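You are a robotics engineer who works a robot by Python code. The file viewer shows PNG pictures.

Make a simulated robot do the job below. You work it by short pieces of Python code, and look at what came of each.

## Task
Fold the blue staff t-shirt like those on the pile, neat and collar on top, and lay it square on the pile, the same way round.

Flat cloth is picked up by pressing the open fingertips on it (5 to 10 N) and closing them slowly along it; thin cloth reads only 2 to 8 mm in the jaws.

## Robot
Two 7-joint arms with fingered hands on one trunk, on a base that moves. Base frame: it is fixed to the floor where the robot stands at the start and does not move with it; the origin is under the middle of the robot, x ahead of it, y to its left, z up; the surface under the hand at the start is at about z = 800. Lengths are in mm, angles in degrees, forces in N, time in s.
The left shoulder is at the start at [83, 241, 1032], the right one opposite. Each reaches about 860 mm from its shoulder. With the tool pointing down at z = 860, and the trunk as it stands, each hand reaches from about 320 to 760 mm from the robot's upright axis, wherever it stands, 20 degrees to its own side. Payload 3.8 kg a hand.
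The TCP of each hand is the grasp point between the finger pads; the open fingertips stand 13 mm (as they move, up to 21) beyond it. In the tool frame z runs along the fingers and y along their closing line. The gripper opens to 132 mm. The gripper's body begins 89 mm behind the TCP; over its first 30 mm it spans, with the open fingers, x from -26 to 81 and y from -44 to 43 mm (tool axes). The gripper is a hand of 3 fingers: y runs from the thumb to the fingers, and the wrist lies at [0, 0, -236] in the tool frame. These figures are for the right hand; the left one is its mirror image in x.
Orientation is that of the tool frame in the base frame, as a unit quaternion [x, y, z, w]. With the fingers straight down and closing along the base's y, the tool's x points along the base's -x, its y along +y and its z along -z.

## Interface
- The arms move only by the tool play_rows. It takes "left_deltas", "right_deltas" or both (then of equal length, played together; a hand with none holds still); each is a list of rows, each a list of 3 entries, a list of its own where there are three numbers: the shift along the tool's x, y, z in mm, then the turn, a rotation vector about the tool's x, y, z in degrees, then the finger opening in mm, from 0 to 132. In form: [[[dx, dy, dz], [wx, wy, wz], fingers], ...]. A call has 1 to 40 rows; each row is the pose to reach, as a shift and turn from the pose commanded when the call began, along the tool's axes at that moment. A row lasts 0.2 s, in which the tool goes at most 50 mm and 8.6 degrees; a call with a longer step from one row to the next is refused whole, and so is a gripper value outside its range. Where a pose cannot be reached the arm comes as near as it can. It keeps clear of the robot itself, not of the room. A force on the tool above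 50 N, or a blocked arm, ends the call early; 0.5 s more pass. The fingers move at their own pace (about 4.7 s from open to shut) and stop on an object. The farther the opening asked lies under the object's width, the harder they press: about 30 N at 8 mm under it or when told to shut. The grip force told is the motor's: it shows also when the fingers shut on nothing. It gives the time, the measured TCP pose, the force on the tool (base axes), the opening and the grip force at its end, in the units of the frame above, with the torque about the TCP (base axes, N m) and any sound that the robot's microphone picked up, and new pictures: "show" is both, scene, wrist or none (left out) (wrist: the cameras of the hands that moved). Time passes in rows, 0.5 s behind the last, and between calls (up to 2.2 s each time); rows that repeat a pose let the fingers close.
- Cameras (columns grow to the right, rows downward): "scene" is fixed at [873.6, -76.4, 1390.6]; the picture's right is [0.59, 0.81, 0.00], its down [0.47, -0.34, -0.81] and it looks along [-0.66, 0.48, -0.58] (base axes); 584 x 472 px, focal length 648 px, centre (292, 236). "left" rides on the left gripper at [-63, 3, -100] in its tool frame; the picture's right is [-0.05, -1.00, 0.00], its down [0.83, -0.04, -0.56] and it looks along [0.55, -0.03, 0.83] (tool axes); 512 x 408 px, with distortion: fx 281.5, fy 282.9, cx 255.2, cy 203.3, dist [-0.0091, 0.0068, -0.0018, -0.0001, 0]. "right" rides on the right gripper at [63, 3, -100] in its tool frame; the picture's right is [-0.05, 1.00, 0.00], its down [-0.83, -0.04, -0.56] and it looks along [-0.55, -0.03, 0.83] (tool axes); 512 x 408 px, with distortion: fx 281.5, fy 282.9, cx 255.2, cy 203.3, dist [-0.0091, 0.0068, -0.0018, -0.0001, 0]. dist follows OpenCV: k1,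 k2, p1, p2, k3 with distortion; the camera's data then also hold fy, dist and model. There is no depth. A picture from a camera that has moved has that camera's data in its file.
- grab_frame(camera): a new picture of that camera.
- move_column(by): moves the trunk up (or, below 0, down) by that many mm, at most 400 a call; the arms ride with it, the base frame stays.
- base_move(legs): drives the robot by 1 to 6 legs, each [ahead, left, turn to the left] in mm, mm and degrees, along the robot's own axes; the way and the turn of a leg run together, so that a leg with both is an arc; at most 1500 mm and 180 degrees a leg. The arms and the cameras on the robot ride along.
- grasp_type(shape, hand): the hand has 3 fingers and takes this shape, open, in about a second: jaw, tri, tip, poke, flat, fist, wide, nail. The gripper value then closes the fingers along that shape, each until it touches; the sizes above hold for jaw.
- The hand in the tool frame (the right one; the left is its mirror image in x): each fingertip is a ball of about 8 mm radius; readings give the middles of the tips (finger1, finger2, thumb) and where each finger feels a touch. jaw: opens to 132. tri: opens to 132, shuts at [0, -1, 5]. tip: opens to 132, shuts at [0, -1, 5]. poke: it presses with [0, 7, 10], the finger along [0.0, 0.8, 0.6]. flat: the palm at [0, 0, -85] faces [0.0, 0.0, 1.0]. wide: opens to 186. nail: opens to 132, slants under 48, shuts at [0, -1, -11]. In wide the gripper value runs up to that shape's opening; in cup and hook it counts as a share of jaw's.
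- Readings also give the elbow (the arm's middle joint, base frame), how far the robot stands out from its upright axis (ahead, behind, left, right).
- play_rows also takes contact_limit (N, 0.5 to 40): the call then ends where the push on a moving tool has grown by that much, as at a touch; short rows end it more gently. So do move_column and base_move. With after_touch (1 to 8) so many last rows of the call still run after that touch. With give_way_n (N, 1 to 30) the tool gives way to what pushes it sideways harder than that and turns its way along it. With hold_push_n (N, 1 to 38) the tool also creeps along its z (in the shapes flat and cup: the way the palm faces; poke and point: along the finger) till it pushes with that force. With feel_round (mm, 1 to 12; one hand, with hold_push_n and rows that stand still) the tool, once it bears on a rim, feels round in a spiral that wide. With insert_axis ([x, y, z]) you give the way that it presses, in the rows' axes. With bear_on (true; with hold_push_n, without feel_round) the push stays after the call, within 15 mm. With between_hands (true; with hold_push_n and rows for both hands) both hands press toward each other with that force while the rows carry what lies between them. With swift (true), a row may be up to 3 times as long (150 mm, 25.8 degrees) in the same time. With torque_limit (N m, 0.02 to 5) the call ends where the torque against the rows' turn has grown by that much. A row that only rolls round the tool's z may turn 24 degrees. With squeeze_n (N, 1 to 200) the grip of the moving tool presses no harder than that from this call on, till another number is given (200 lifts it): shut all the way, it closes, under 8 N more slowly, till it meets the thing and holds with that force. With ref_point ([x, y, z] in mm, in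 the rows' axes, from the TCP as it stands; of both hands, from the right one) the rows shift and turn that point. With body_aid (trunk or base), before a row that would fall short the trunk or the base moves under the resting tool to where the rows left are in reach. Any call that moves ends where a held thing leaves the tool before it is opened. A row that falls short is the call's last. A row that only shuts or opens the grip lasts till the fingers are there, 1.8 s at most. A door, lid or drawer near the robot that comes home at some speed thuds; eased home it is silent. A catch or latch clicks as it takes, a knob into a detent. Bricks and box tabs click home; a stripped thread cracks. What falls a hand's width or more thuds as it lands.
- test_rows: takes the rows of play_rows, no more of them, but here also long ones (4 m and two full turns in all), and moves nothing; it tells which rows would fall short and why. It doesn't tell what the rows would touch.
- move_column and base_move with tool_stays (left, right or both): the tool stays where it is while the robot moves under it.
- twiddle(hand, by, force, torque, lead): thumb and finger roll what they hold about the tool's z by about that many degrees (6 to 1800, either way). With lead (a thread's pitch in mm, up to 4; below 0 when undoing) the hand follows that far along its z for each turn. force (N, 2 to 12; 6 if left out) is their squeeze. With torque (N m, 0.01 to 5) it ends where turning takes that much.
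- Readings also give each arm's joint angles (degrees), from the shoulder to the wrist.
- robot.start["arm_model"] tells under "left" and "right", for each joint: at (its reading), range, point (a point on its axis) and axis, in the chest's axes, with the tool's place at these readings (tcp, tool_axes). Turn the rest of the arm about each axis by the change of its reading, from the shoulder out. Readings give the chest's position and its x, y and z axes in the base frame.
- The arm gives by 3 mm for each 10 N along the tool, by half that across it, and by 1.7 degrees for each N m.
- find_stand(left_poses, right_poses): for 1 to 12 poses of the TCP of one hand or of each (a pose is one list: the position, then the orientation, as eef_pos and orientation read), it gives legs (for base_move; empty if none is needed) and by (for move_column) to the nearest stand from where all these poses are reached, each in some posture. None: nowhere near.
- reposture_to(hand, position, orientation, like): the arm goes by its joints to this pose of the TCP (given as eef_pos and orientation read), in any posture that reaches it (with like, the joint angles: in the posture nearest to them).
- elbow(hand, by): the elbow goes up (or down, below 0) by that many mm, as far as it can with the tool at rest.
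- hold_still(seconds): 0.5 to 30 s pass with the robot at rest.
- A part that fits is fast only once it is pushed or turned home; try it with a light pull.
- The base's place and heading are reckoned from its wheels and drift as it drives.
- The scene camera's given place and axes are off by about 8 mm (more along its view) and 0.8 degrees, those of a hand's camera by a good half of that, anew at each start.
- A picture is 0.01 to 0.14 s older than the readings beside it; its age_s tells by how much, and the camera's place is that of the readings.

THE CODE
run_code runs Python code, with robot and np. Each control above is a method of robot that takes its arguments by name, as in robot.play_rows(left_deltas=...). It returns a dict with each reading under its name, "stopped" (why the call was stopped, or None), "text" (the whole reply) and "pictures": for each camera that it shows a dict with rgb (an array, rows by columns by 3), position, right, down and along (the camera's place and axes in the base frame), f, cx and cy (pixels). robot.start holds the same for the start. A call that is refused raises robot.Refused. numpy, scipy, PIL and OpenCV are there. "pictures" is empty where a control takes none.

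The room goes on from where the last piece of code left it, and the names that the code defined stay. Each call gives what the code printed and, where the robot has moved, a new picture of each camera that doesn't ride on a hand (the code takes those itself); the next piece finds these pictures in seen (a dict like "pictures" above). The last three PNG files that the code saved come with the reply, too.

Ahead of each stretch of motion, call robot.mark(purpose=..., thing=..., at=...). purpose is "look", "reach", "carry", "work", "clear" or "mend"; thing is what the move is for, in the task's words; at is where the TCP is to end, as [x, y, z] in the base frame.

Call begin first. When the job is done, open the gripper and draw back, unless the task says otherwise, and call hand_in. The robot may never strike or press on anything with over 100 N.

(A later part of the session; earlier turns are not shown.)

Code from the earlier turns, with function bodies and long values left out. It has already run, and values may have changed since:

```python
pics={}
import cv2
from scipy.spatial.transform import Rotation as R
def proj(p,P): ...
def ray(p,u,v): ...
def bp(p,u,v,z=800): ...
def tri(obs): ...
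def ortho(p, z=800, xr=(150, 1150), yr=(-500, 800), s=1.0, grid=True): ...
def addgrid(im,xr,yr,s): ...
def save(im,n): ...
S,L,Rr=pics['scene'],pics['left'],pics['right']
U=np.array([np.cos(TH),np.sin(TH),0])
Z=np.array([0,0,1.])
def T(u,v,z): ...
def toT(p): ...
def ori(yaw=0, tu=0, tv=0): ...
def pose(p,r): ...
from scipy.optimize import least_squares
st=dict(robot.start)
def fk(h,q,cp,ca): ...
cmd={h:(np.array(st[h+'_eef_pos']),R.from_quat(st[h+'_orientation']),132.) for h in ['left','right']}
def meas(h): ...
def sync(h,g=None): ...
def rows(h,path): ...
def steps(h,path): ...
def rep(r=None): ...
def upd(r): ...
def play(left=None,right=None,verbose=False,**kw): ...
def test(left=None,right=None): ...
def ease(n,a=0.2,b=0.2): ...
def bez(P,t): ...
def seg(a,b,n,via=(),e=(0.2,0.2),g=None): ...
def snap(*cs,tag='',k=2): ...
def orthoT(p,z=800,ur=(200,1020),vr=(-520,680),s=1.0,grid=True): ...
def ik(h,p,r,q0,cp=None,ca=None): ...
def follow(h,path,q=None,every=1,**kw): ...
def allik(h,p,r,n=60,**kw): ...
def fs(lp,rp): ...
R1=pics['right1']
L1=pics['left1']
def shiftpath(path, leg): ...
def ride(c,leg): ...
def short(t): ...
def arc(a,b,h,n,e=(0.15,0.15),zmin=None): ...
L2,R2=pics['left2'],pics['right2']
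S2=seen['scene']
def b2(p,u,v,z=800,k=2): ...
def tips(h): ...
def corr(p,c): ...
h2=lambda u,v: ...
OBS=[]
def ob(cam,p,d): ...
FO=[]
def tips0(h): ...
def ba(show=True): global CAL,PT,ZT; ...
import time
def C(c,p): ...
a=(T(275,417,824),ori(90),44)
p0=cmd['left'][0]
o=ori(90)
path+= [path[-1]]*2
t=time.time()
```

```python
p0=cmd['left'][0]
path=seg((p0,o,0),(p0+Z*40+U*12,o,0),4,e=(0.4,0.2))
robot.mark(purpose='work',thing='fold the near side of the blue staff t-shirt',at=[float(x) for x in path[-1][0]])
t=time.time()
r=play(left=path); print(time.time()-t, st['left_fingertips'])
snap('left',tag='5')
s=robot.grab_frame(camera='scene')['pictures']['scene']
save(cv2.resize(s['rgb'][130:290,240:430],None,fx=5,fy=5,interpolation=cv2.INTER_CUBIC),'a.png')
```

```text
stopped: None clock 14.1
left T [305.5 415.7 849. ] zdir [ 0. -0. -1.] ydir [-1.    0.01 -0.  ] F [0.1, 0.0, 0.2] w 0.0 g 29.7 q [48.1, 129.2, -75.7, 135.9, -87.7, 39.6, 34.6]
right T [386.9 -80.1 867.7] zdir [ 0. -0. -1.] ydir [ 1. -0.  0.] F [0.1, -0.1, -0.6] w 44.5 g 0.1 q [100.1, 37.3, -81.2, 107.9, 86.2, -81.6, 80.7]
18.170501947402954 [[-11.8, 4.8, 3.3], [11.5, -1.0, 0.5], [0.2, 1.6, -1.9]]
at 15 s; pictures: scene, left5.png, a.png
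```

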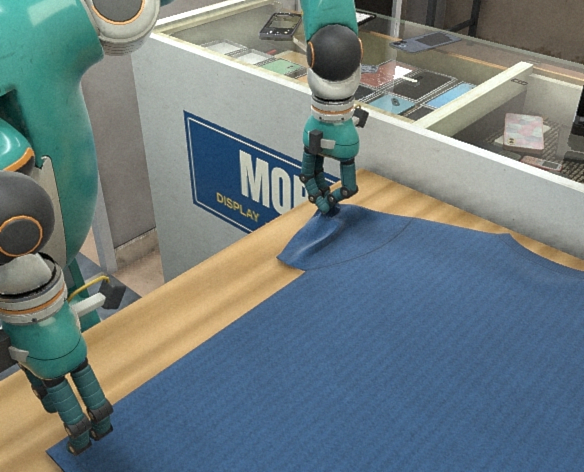

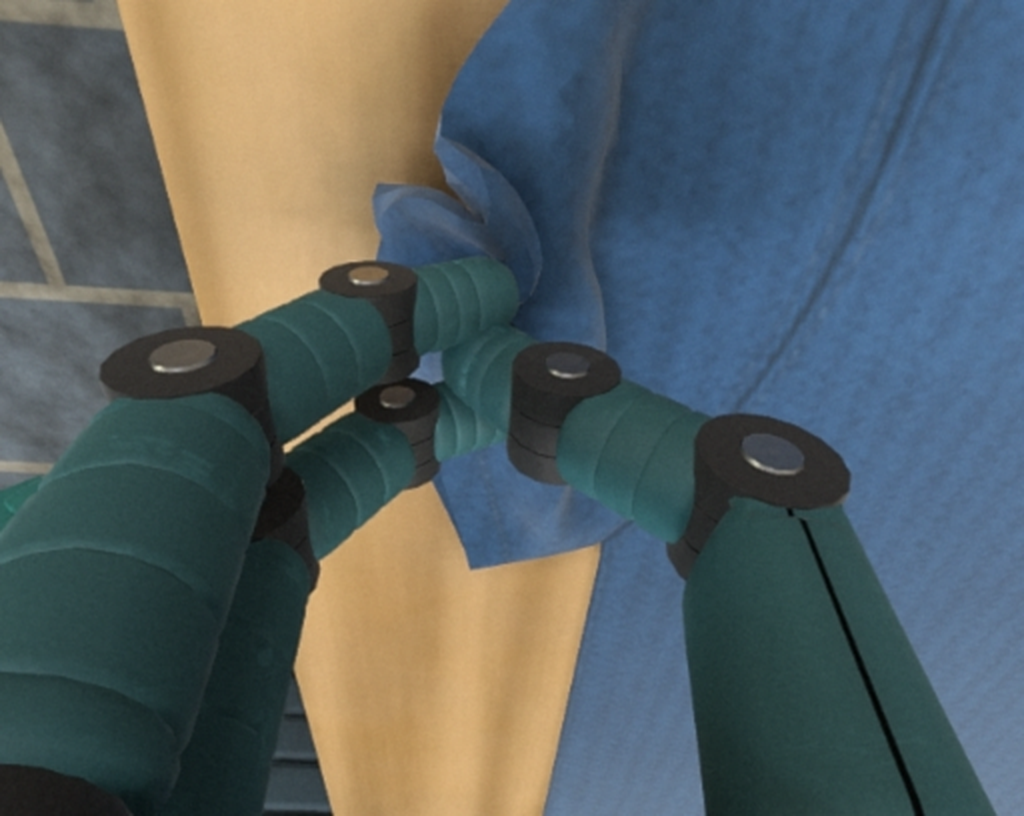

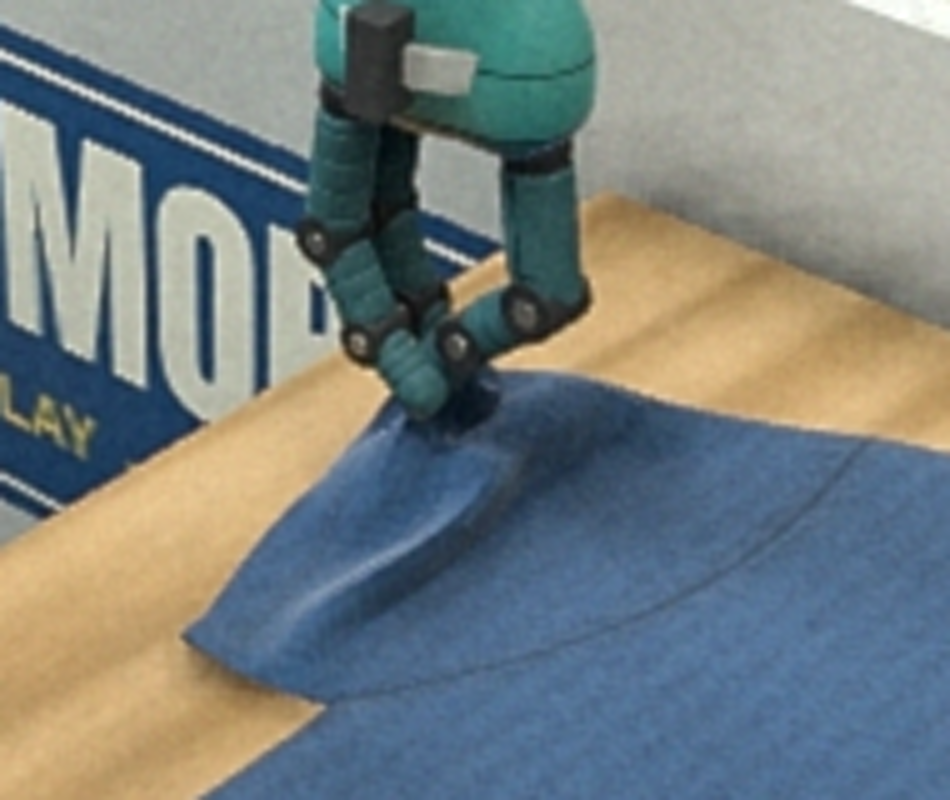

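```python
L4,L5=C('left',pics['left4']),C('left',pics['left5'])
for n,a,b in [('tipcorner',(383,247),(378,185)),('fold',(483,140),(437,145)),('low',(497,656),(471,569)),('pit',(650,637),(601,544))]:
    print(n,[b2(L4,*a,z) for z in (802,815)],[b2(L5,*b,z) for z in (802,815,830)])
Sc=C('scene',s)
im=cv2.resize(s['rgb'][170:250,290:370],None,fx=12,fy=12,interpolation=cv2.INTER_CUBIC)
im=(255*(im/255.)**0.6).astype(np.uint8)
for t in tips('left'):
    for dz,col in ((0,(255,0,0)),(802-t[2],(255,255,0))):
        q=(proj(Sc,t+Z*dz)-[290,170]+.5)*12; cv2.circle(im,(int(q[0]),int(q[1])),4,col,-1)
save(im,'a.png')
im=cv2.resize(L5['rgb'][50:250,150:350],None,fx=5,fy=5,interpolation=cv2.INTER_CUBIC); save((255*(im/255.)**0.7).astype(np.uint8),'b.png')
im=cv2.resize(L4['rgb'][50:250,150:350],None,fx=5,fy=5,interpolation=cv2.INTER_CUBIC); save((255*(im/255.)**0.7).astype(np.uint8),'c.png')
print(r['text'])
```

```text
tipcorner [array([271.1, 434.1, 802. ]), array([273.7, 438.6, 815. ])] [array([276. , 436.4, 802. ]), array([278.6, 439.6, 815. ]), array([281.6, 443.3, 830. ])]
fold [array([290. , 454.3, 802. ]), array([290.4, 456.5, 815. ])] [array([290.8, 446.2, 802. ]), array([292.1, 448.6, 815. ]), array([293.5, 451.2, 830. ])]
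low [array([299.8, 296.5, 802. ]), array([299. , 317.5, 815. ])] [array([300.8, 293.6, 802. ]), array([301.2, 309.5, 815. ]), array([301.6, 327.8, 830. ])]
pit [array([349.3, 309.6, 802. ]), array([342.6, 329. , 815. ])] [array([350.1, 309.8, 802. ]), array([346.1, 324.2, 815. ]), array([341.5, 340.9, 830. ])]
clock: 14.1
left_eef_pos: [218.1, 467.5, 849.0]
left_orientation: [0.771, -0.637, 0.001, -0.001]
left_force: [0.1, 0.0, 0.2]
left_ft_torque: [0.0, 0.01, 0.0]
left_width: 0.0
left_grip_force: 29.7
left_shape: jaw
left_fingertips: [[-11.8, 4.8, 3.3], [11.5, -1.0, 0.5], [0.2, 1.6, -1.9]]
left_joint angles: [48.1, 129.2, -75.7, 135.9, -87.7, 39.6, 34.6]
left_elbow: [30.0, 517.1, 1313.1]
right_eef_pos: [395.1, -2.7, 867.7]
right_orientation: [0.634, 0.773, 0.001, 0.001]
right_force: [0.1, -0.1, -0.6]
right_ft_torque: [0.03, 0.01, 0.01]
right_width: 44.5
right_grip_force: 0.1
right_shape: jaw
right_fingertips: [[11.5, 28.3, 5.0], [-11.8, 29.3, 4.7], [0.1, -31.2, 3.9]]
right_joint angles: [100.1, 37.3, -81.2, 107.9, 86.2, -81.6, 80.7]
right_elbow: [374.8, -297.9, 1149.0]
left joints allow a turn about the tool's z of: [200.0, -140.0]
trunk travel left (down, up): [-444.0, 38.0]
robot x, y, heading: [-1.2, -2.2, -0.0]
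stands out: [470.0, 280.0, 590.0, 360.0]
chest position: [12.8, 0.0, 1148.1]
chest axes: [[0.9586, 0.0, -0.2846], [0.0, 1.0, 0.0], [0.2846, 0.0, 0.9586]]
at 15 s; pictures: a.png, b.png, c.png
```

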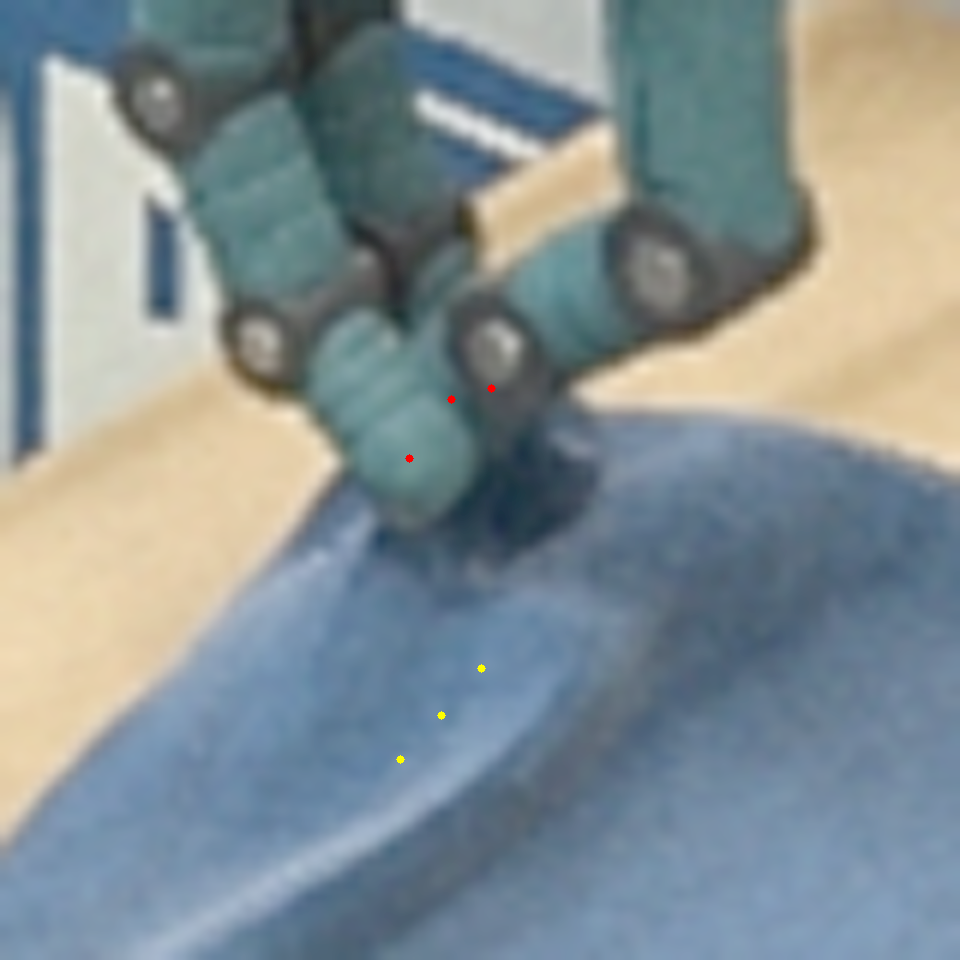

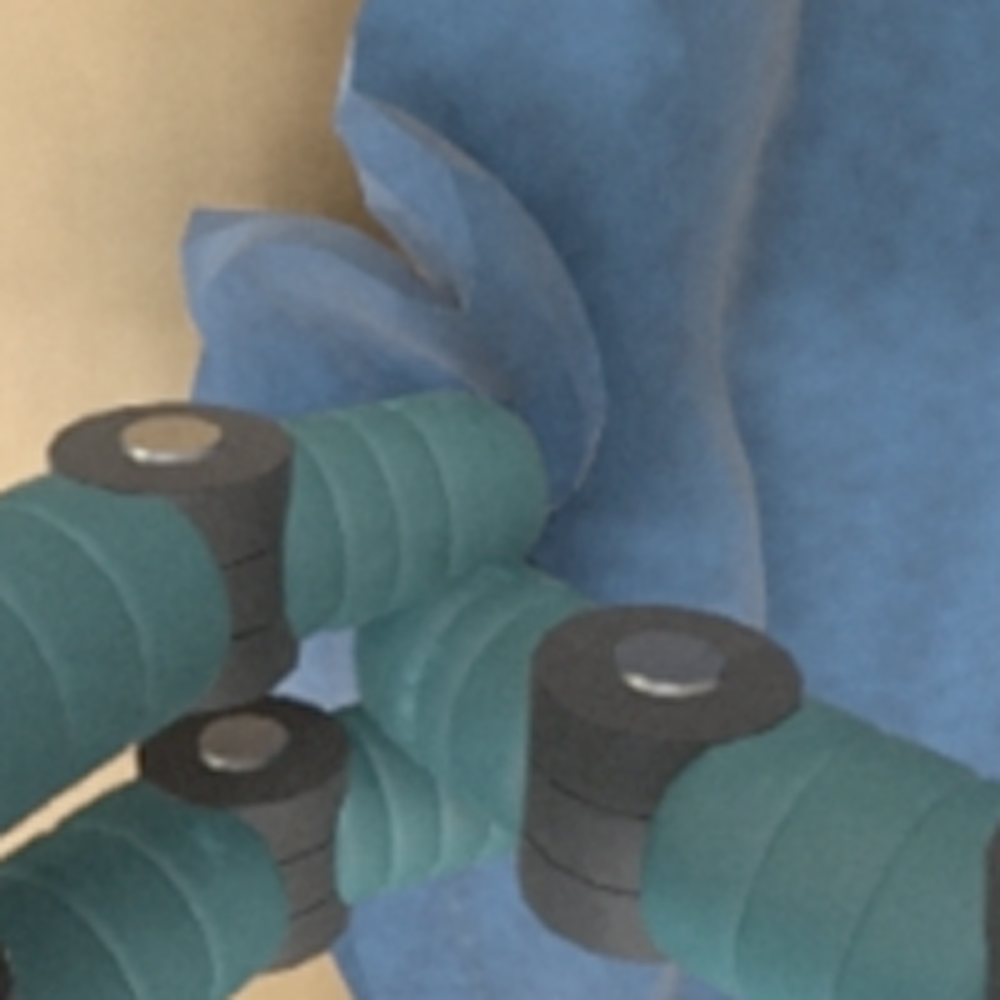

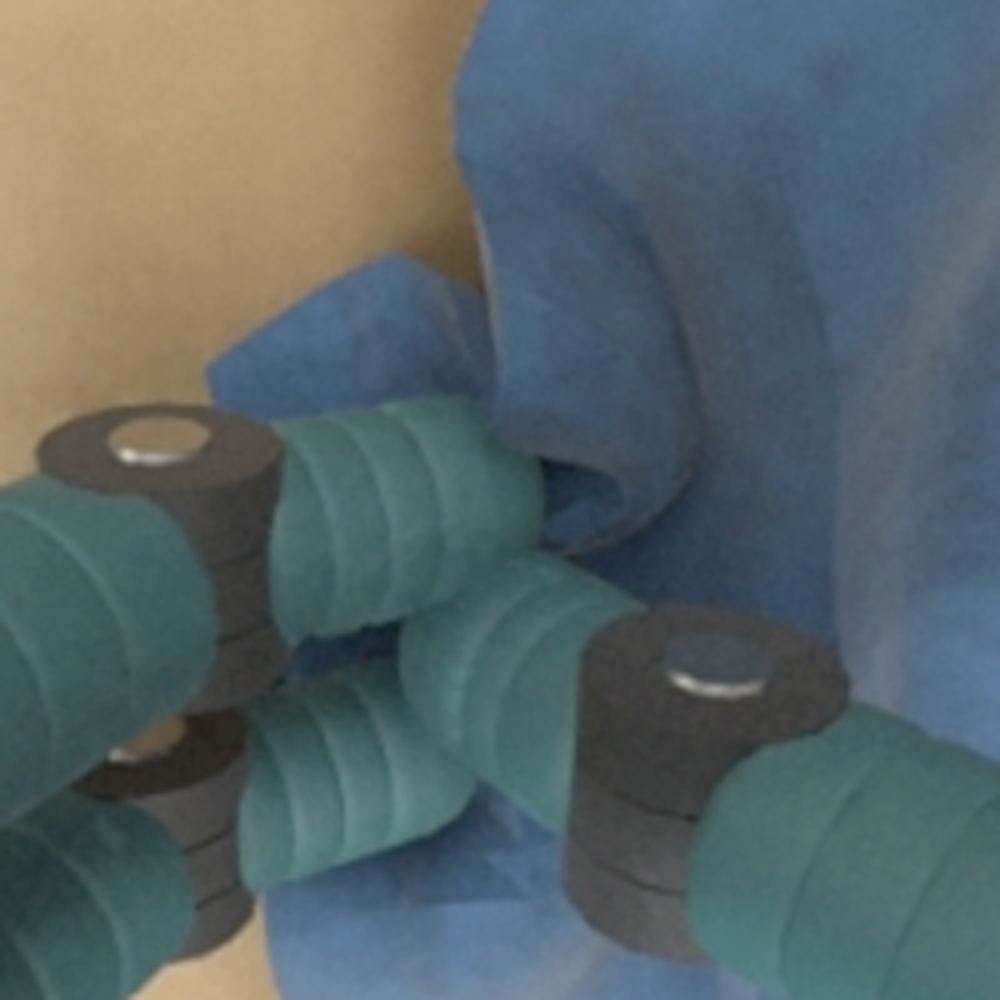

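```python
p0=cmd['left'][0]
path=seg((p0,o,0),(T(350,416,895),o,0),4,e=(0.3,0.3))
t=time.time()
r=play(left=path); print(time.time()-t, st['left_fingertips'])
snap('left',tag='6')
s=robot.grab_frame(camera='scene')['pictures']['scene']
save(cv2.resize(s['rgb'][110:290,250:450],None,fx=5,fy=5,interpolation=cv2.INTER_CUBIC),'a.png')
```

```text
stopped: stopped in row 3 (left hand): the held thing left the tool; the commanded pose is now the measured one clock 15.7
left T [340.8 416.1 883.4] zdir [ 0.  0. -1.] ydir [-1.  0. -0.] F [0.5, 0.0, 0.0] w 0.0 g 30.3 q [51.8, 129.2, -69.6, 131.3, -78.0, 48.1, 29.0]
right T [387.  -80.1 867.6] zdir [ 0. -0. -1.] ydir [ 1. -0.  0.] F [0.2, -0.1, -0.6] w 44.5 g 0.0 q [100.1, 37.3, -81.2, 107.9, 86.2, -81.6, 80.7]
10.797427892684937 [[-12.5, -0.7, 2.1], [10.8, 0.9, 2.2], [-0.1, 2.2, -2.6]]
at 16 s; pictures: scene, left6.png, a.png
```

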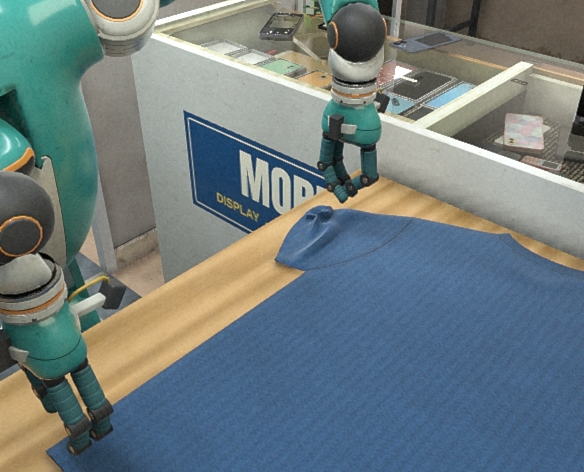

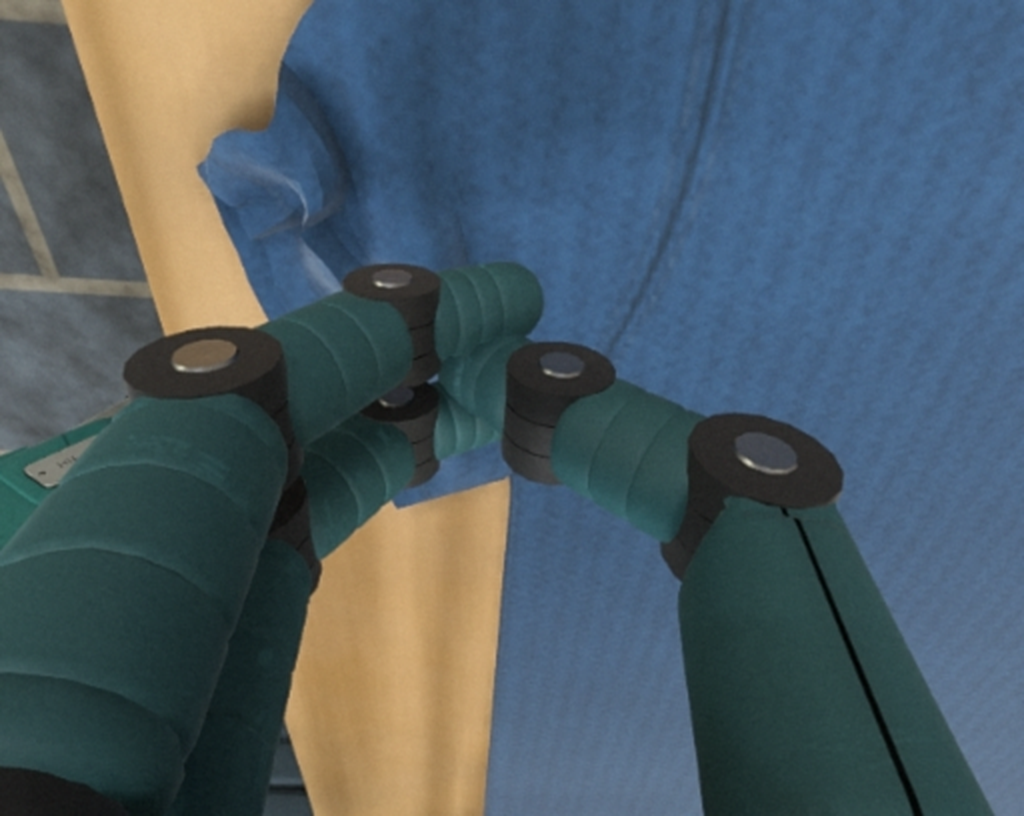

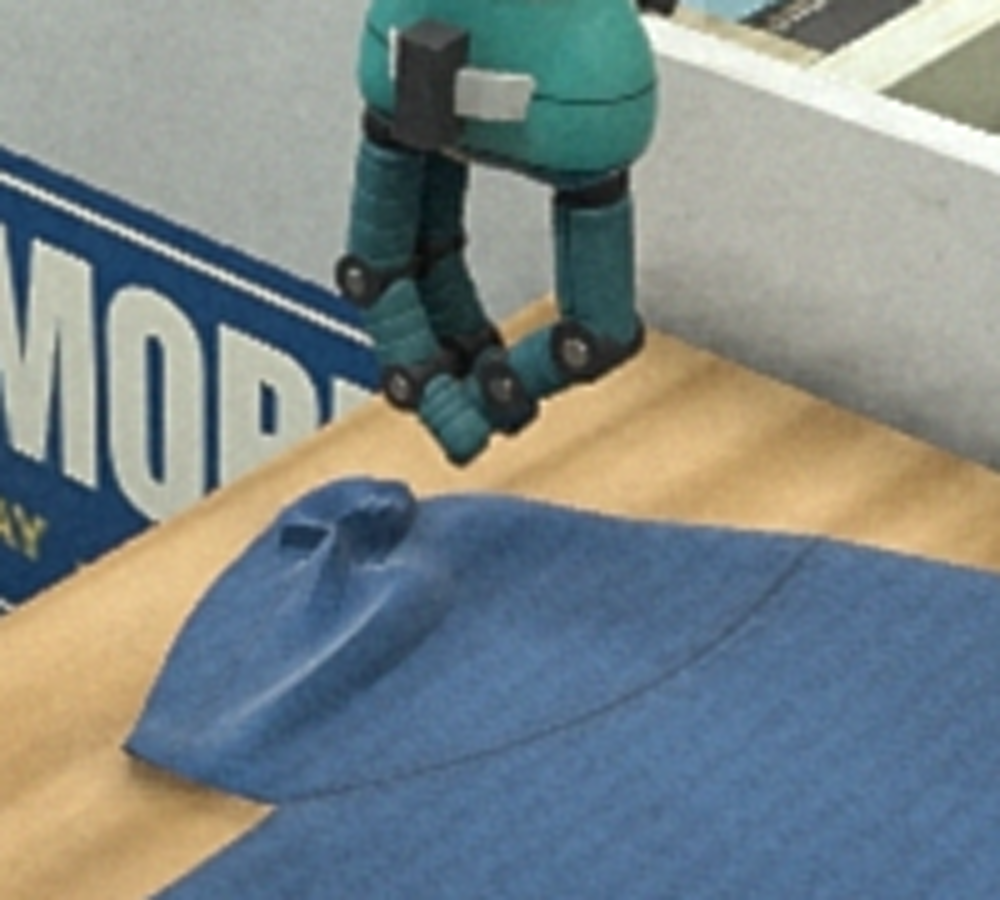

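```python
L6=C('left',pics['left6']); Sc=C('scene',s)
for a,b in [((303,222),(332,525)),((198,168),(280,525)),((283,60),(470,495)),((272,126),(410,490)),((398,507),(123,748))]:
    print(toT(tri([(L6,*h2(*a)),(Sc,250+(b[0]+.5)/5-.5,110+(b[1]+.5)/5-.5)])).round(1),b2(L6,*a,802))
a=orthoT(L6,805,(200,420),(270,560),3);b=orthoT(Sc,805,(200,420),(270,560),3)
save(np.hstack([a,b]),'a.png')
im=cv2.resize(L6['rgb'][0:200,50:250],None,fx=5,fy=5,interpolation=cv2.INTER_CUBIC); save((255*(im/255.)**0.7).astype(np.uint8),'b.png')
```

```text
[282.1 419.2 816.3] [279.9 416.  802. ]
[248.6 429.4 797.8] [251.  430.5 802. ]
[291.9 463.3 815.4] [281.2 459.6 802. ]
[284.5 447.3 820.1] [275.2 443.1 802. ]
[303.2 298.4 808.3] [302.3 292.5 802. ]
at 16 s; pictures: a.png, b.png
```

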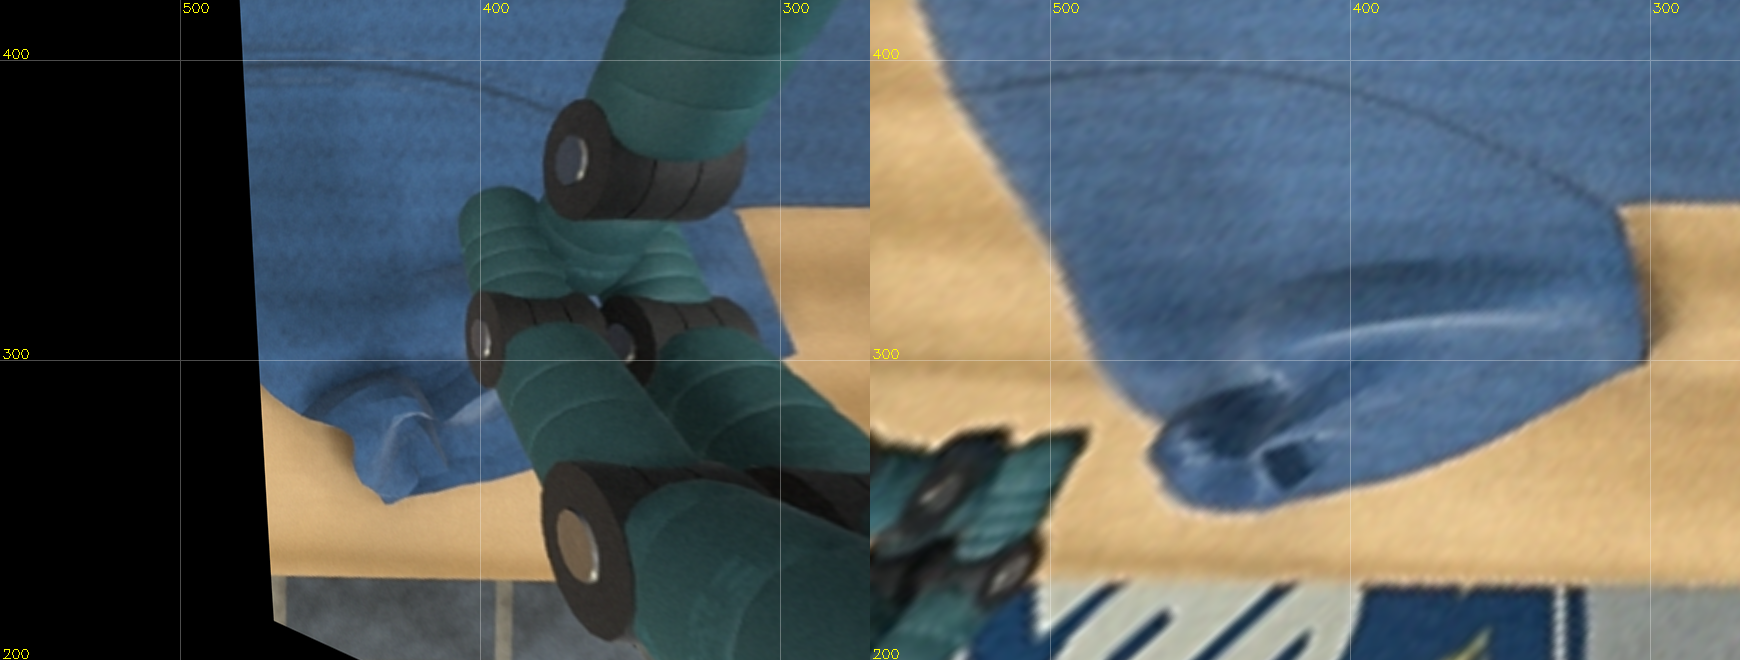

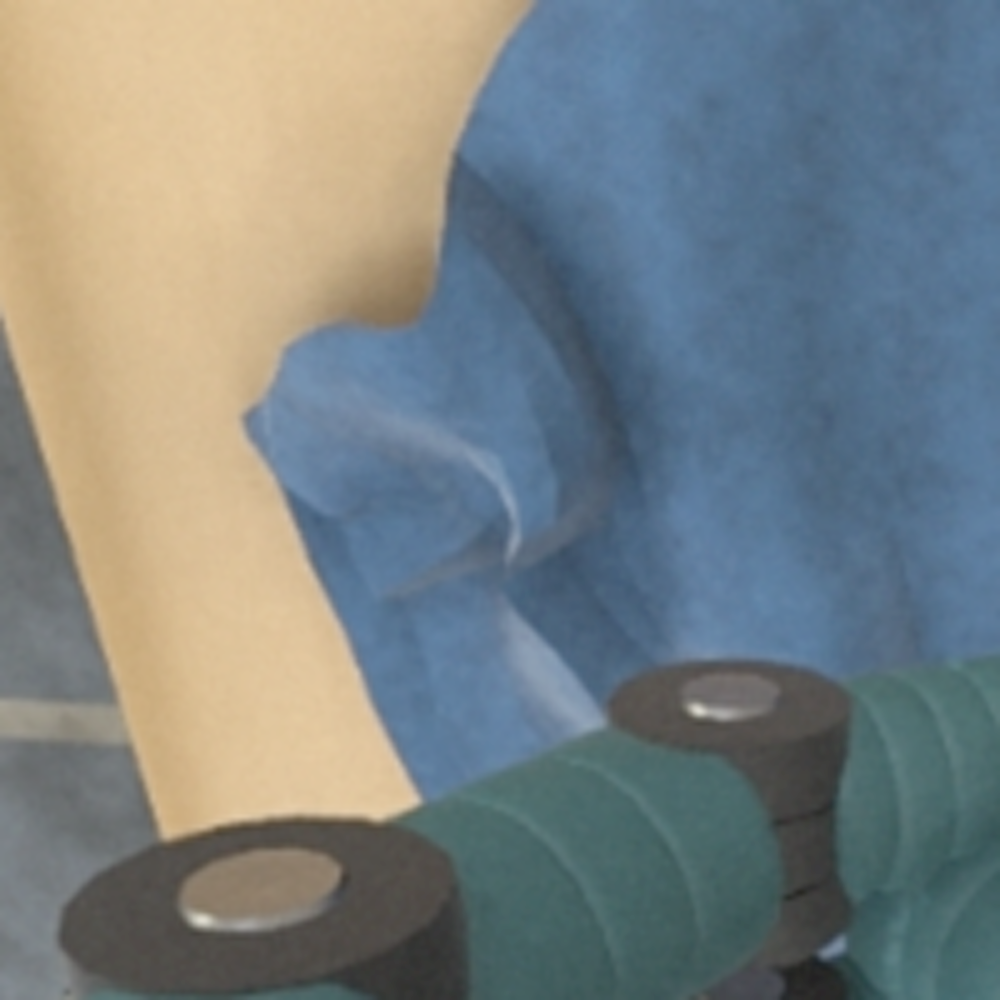

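```python
o=ori(90,-1.0)
robot.mark(purpose='mend',thing='near sleeve of the blue staff t-shirt',at=[float(x) for x in T(284,423,815)])
a=(T(284,423,821),o,68)
path=seg(cmd['left'],a,14,via=[T(284,423,900),T(284,423,880)],g=68,e=(0.2,0.3))
r=play(left=path); print(st['left_ft_torque'],st['left_fingertips']); tq0=np.array(st['left_ft_torque'])
r=play(left=[a]*8,hold_push_n=8); print(st['left_ft_torque'],st['left_fingertips'],toT(np.array(st['left_ft_torque'])-tq0))
snap('left',tag='7')
```

```text
stopped: None clock 18.9
left T [283.8 422.7 820.6] zdir [-0.02  0.   -1.  ] ydir [-1.    0.    0.02] F [0.3, -0.2, 0.2] w 67.8 g 0.2 q [43.7, 126.9, -78.7, 135.8, -94.3, 35.0, 38.2]
right T [386.9 -80.1 867.6] zdir [ 0. -0. -1.] ydir [ 1. -0.  0.] F [0.0, -0.5, -0.6] w 44.5 g 0.0 q [100.1, 37.3, -81.2, 107.9, 86.2, -81.6, 80.7]
[0.03, 0.05, 0.0] [[-11.6, 41.9, 4.6], [12.2, 41.5, 4.9], [0.4, -44.0, 3.6]]
stopped: None clock 20.8
left T [284.4 422.9 813.7] zdir [-0.01  0.   -1.  ] ydir [-1.    0.    0.01] F [-1.2, -1.7, 9.5] w 67.4 g 0.1 q [43.0, 125.9, -79.3, 135.6, -97.3, 33.6, 40.3]
right T [386.4 -80.4 867.4] zdir [ 0. -0. -1.] ydir [ 1. -0.  0.] F [0.1, -0.2, -0.7] w 44.5 g 0.1 q [100.0, 37.3, -81.2, 107.9, 86.2, -81.6, 80.7]
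[0.15, -0.42, -0.05] [[-11.6, 41.9, 4.6], [12.2, 41.5, 4.9], [0.4, -44.0, 3.6]] [ 0.02557907 -0.48440243 -0.05      ]
at 21 s; pictures: scene, left7.png
```

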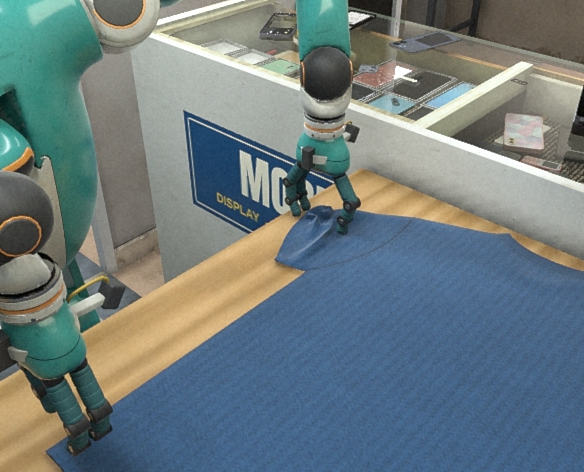

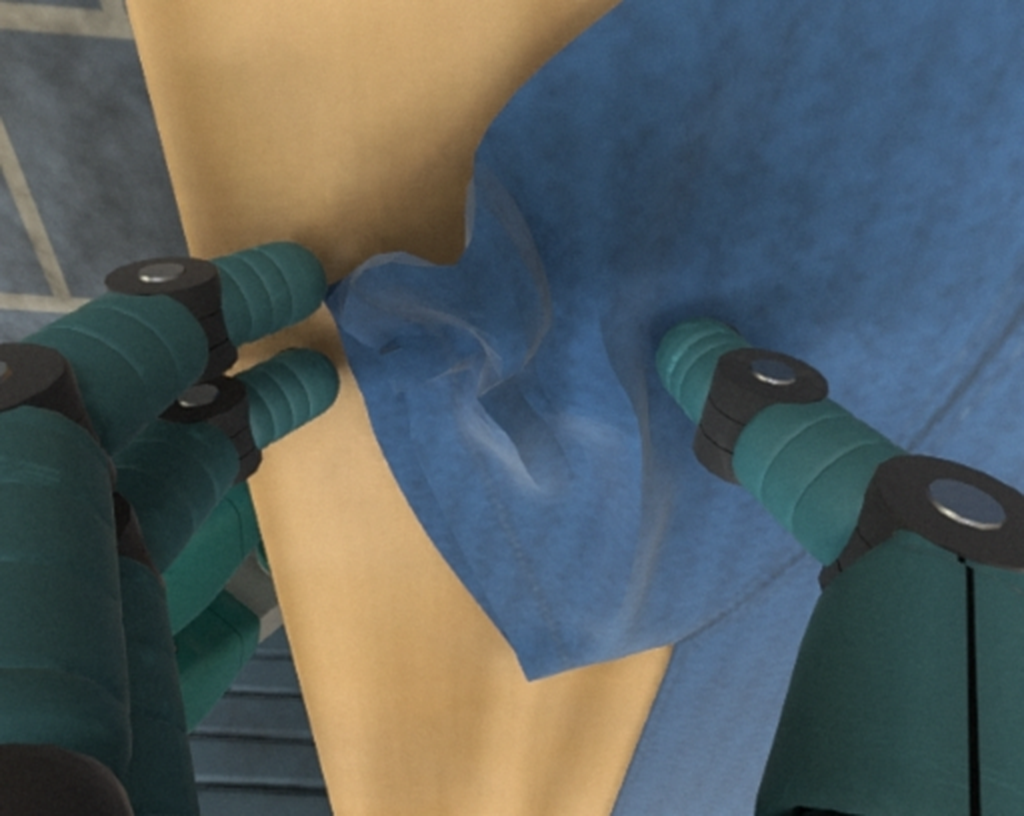

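```python
p0=cmd['left'][0]
path=[(p0+U*(68-g)/2*0.8,o,g) for g in range(64,23,-4)]
robot.mark(purpose='work',thing='pinch the near sleeve of the blue staff t-shirt',at=[float(x) for x in path[-1][0]])
r=play(left=path,hold_push_n=8); print(st['left_fingertips'],toT(np.array(st['left_ft_torque'])-tq0))
snap('left',tag='8')
```

```text
stopped: None clock 23.7
left T [301.2 423.2 810.2] zdir [-0.03 -0.   -1.  ] ydir [-1.   -0.    0.03] F [-0.5, -0.1, 4.8] w 14.5 g 5.6 q [44.0, 122.8, -76.9, 132.0, -92.9, 37.7, 38.1]
right T [386.7 -80.1 867.8] zdir [ 0. -0. -1.] ydir [1. 0. 0.] F [0.3, 0.0, -0.6] w 44.5 g 0.1 q [100.1, 37.3, -81.2, 107.9, 86.2, -81.6, 80.7]
[[-12.2, 11.6, 2.7], [12.5, 11.1, 3.1], [0.2, -5.8, -1.2]] [-0.00587838 -0.02941844 -0.01      ]
at 24 s; pictures: scene, left8.png
```

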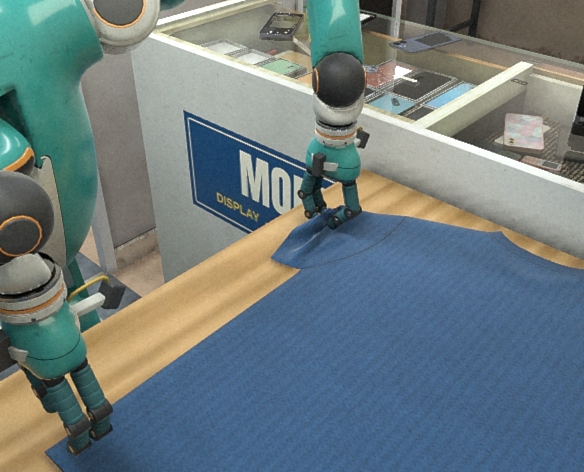

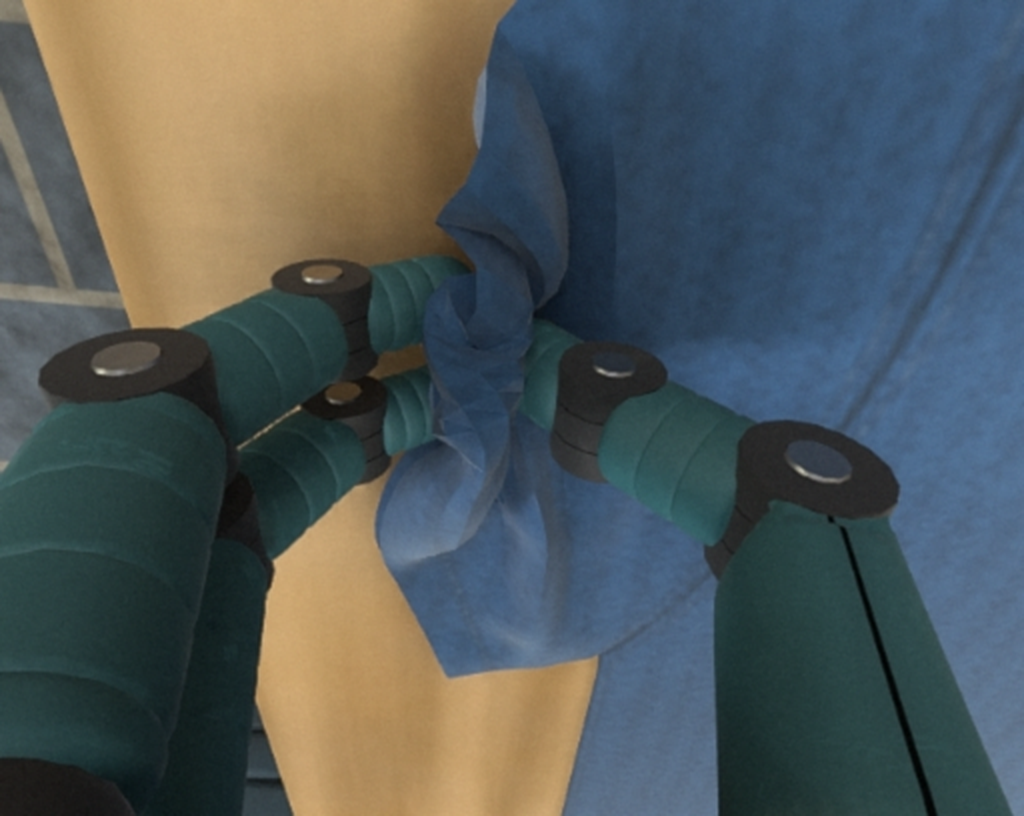

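```python
p0=cmd['left'][0]
r=play(left=[(p0,o,0)]*2,squeeze_n=15); print(st['left_fingertips'])
robot.mark(purpose='work',thing='fold the near side of the blue staff t-shirt',at=[float(x) for x in T(345,420,875)])
path=seg(cmd['left'],(T(345,420,875),ori(90),0),6,via=[p0+Z*30+U*10],e=(0.3,0.3))
r=play(left=path); print(st['left_fingertips'])
snap('left',tag='9')
```

```text
stopped: None clock 24.9
left T [301.7 422.8 811.1] zdir [-0.02  0.   -1.  ] ydir [-1.   -0.    0.02] F [0.1, 0.4, 4.9] w 9.4 g 15.1 q [43.9, 123.3, -77.1, 132.7, -94.1, 36.7, 39.0]
right T [386.8 -80.2 867.4] zdir [ 0. -0. -1.] ydir [ 1. -0.  0.] F [0.3, 0.2, -0.8] w 44.5 g 0.1 q [100.1, 37.3, -81.2, 107.9, 86.2, -81.6, 80.7]
[[-13.3, 9.4, 4.7], [12.9, 8.7, 3.0], [0.0, -5.3, 0.7]]
stopped: None clock 26.5
left T [345.1 419.4 874.3] zdir [-0.  0. -1.] ydir [-1. -0.  0.] F [0.0, -0.3, 0.0] w 8.2 g 15.1 q [49.7, 127.5, -68.6, 129.8, -78.6, 47.5, 29.7]
right T [386.8 -80.  867.5] zdir [ 0. -0. -1.] ydir [ 1. -0.  0.] F [0.5, 0.2, -0.6] w 44.5 g 0.1 q [100.1, 37.3, -81.2, 107.9, 86.2, -81.6, 80.7]
[[-13.3, 9.4, 4.7], [11.9, 8.5, 4.4], [0.0, -5.3, 0.7]]
at 27 s; pictures: scene, left9.png
```

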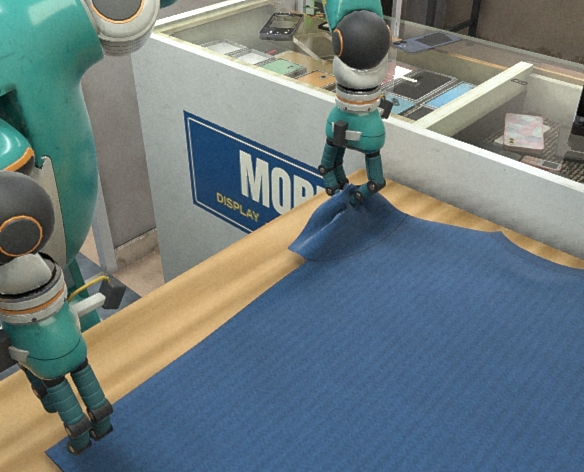

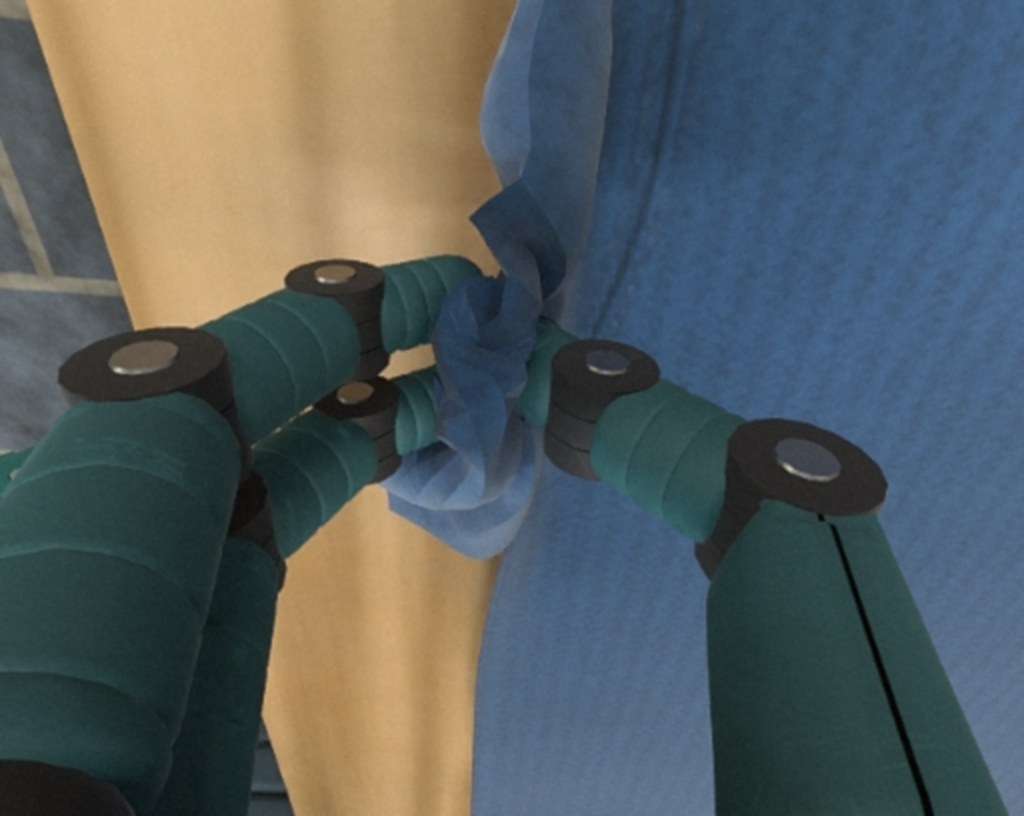

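```python
p,s=snap('right','scene',tag='9')
a=orthoT(C('scene',s),802,(200,760),(-150,680),1.4); save(a,'a.png')
save(orthoT(C('right',p),802,(280,580),(-200,50),3),'b.png')
```

```text
at 27 s; pictures: scene9.png, a.png, b.png
```

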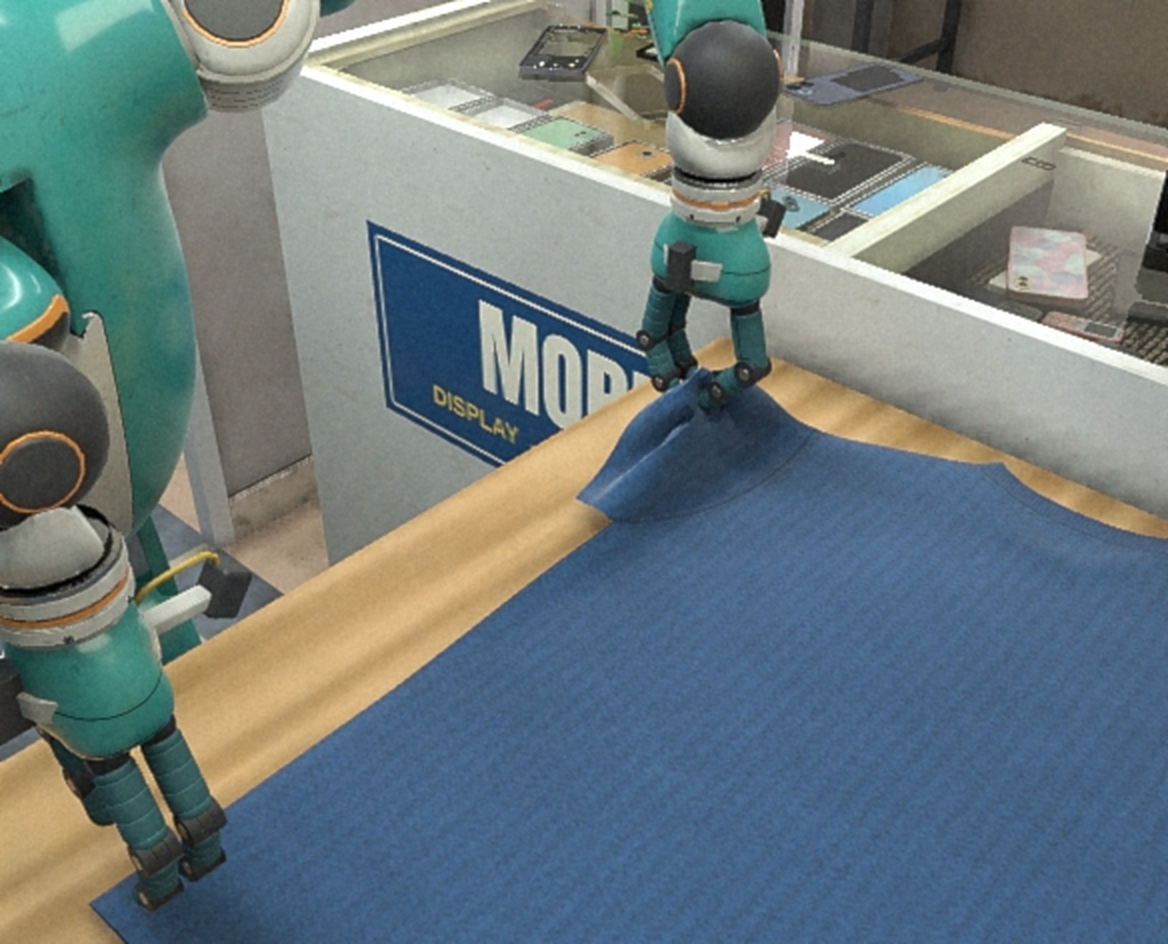

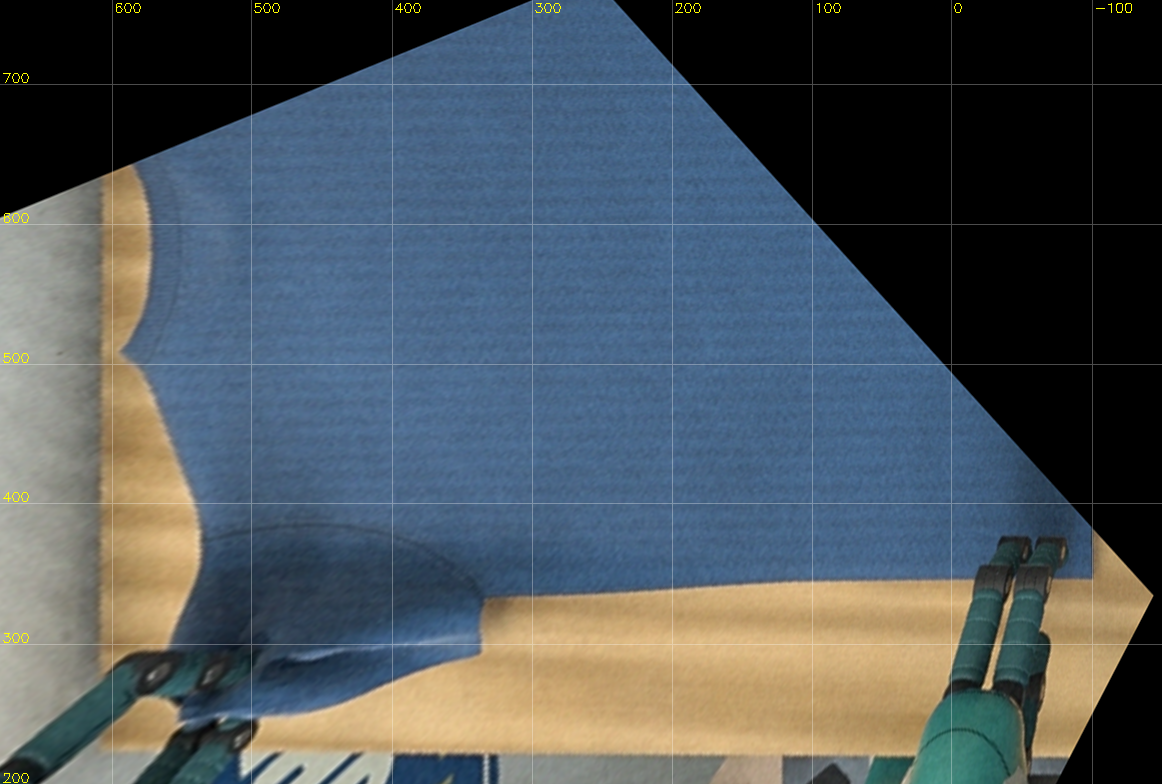

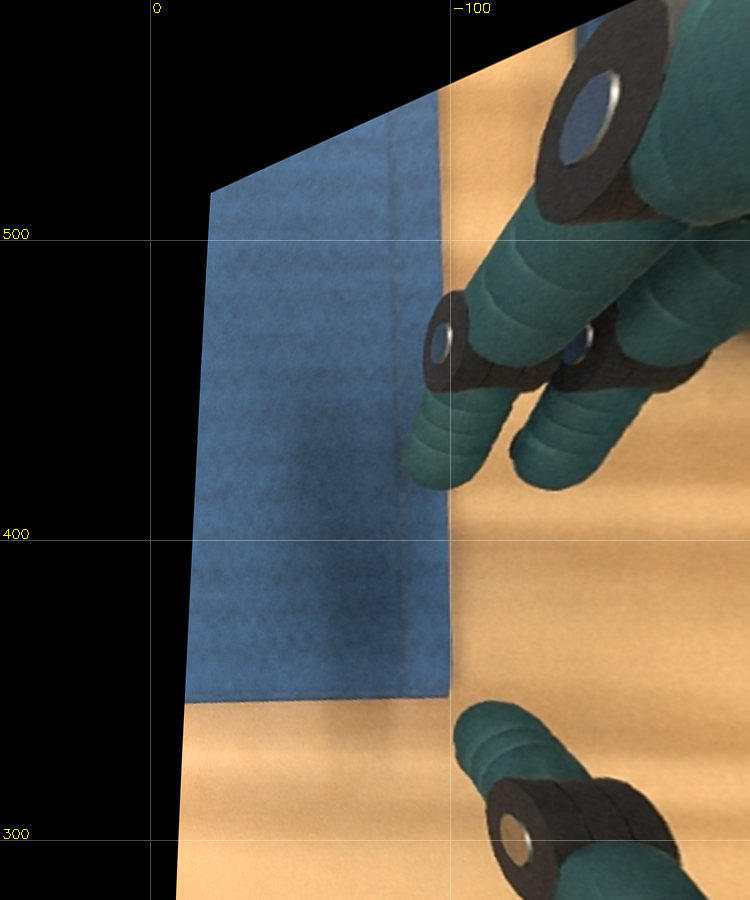

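```python
oR=ori(-90)
robot.mark(purpose='reach',thing='near hem corner of the blue staff t-shirt',at=[float(x) for x in T(383,-76,814)])
a=(T(383,-76,820),oR,36)
r=play(right=seg(cmd['right'],a,5,g=36,e=(0.2,0.4))); tq0=np.array(st['right_ft_torque']); f0=np.array(st['right_force'])
r=play(right=[a]*8,hold_push_n=8); print(st['right_fingertips'],toT(np.array(st['right_ft_torque'])-tq0),toT(np.array(st['right_force'])-f0))
snap('right',tag='10')
```

```text
stopped: None clock 28.4
left T [344.9 419.5 874. ] zdir [-0.  0. -1.] ydir [-1. -0.  0.] F [-0.2, 0.0, 0.1] w 8.2 g 14.8 q [49.7, 127.5, -68.6, 129.8, -78.7, 47.4, 29.8]
right T [381.9 -75.7 822. ] zdir [ 0. -0. -1.] ydir [1. 0. 0.] F [0.2, -0.2, -0.2] w 37.2 g 0.0 q [96.0, 34.8, -84.2, 106.5, 80.8, -78.8, 81.6]
stopped: None clock 30.5
left T [344.4 419.3 874.1] zdir [-0.  0. -1.] ydir [-1. -0.  0.] F [0.1, 0.0, -0.3] w 8.2 g 15.0 q [49.6, 127.4, -68.6, 129.8, -78.7, 47.4, 29.8]
right T [381.9 -75.7 812.9] zdir [ 0.01 -0.   -1.  ] ydir [1.   0.   0.01] F [-0.8, -1.8, 9.9] w 34.6 g 0.1 q [95.1, 34.3, -84.7, 105.9, 79.6, -78.2, 81.5]
[[11.6, 25.4, 4.0], [-12.1, 25.8, 5.0], [-0.1, -27.8, 5.2]] [-0.07256195 -0.00589606 -0.01      ] [-1.29412849 -1.37303731 10.1       ]
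at 30 s; pictures: scene, right10.png
```

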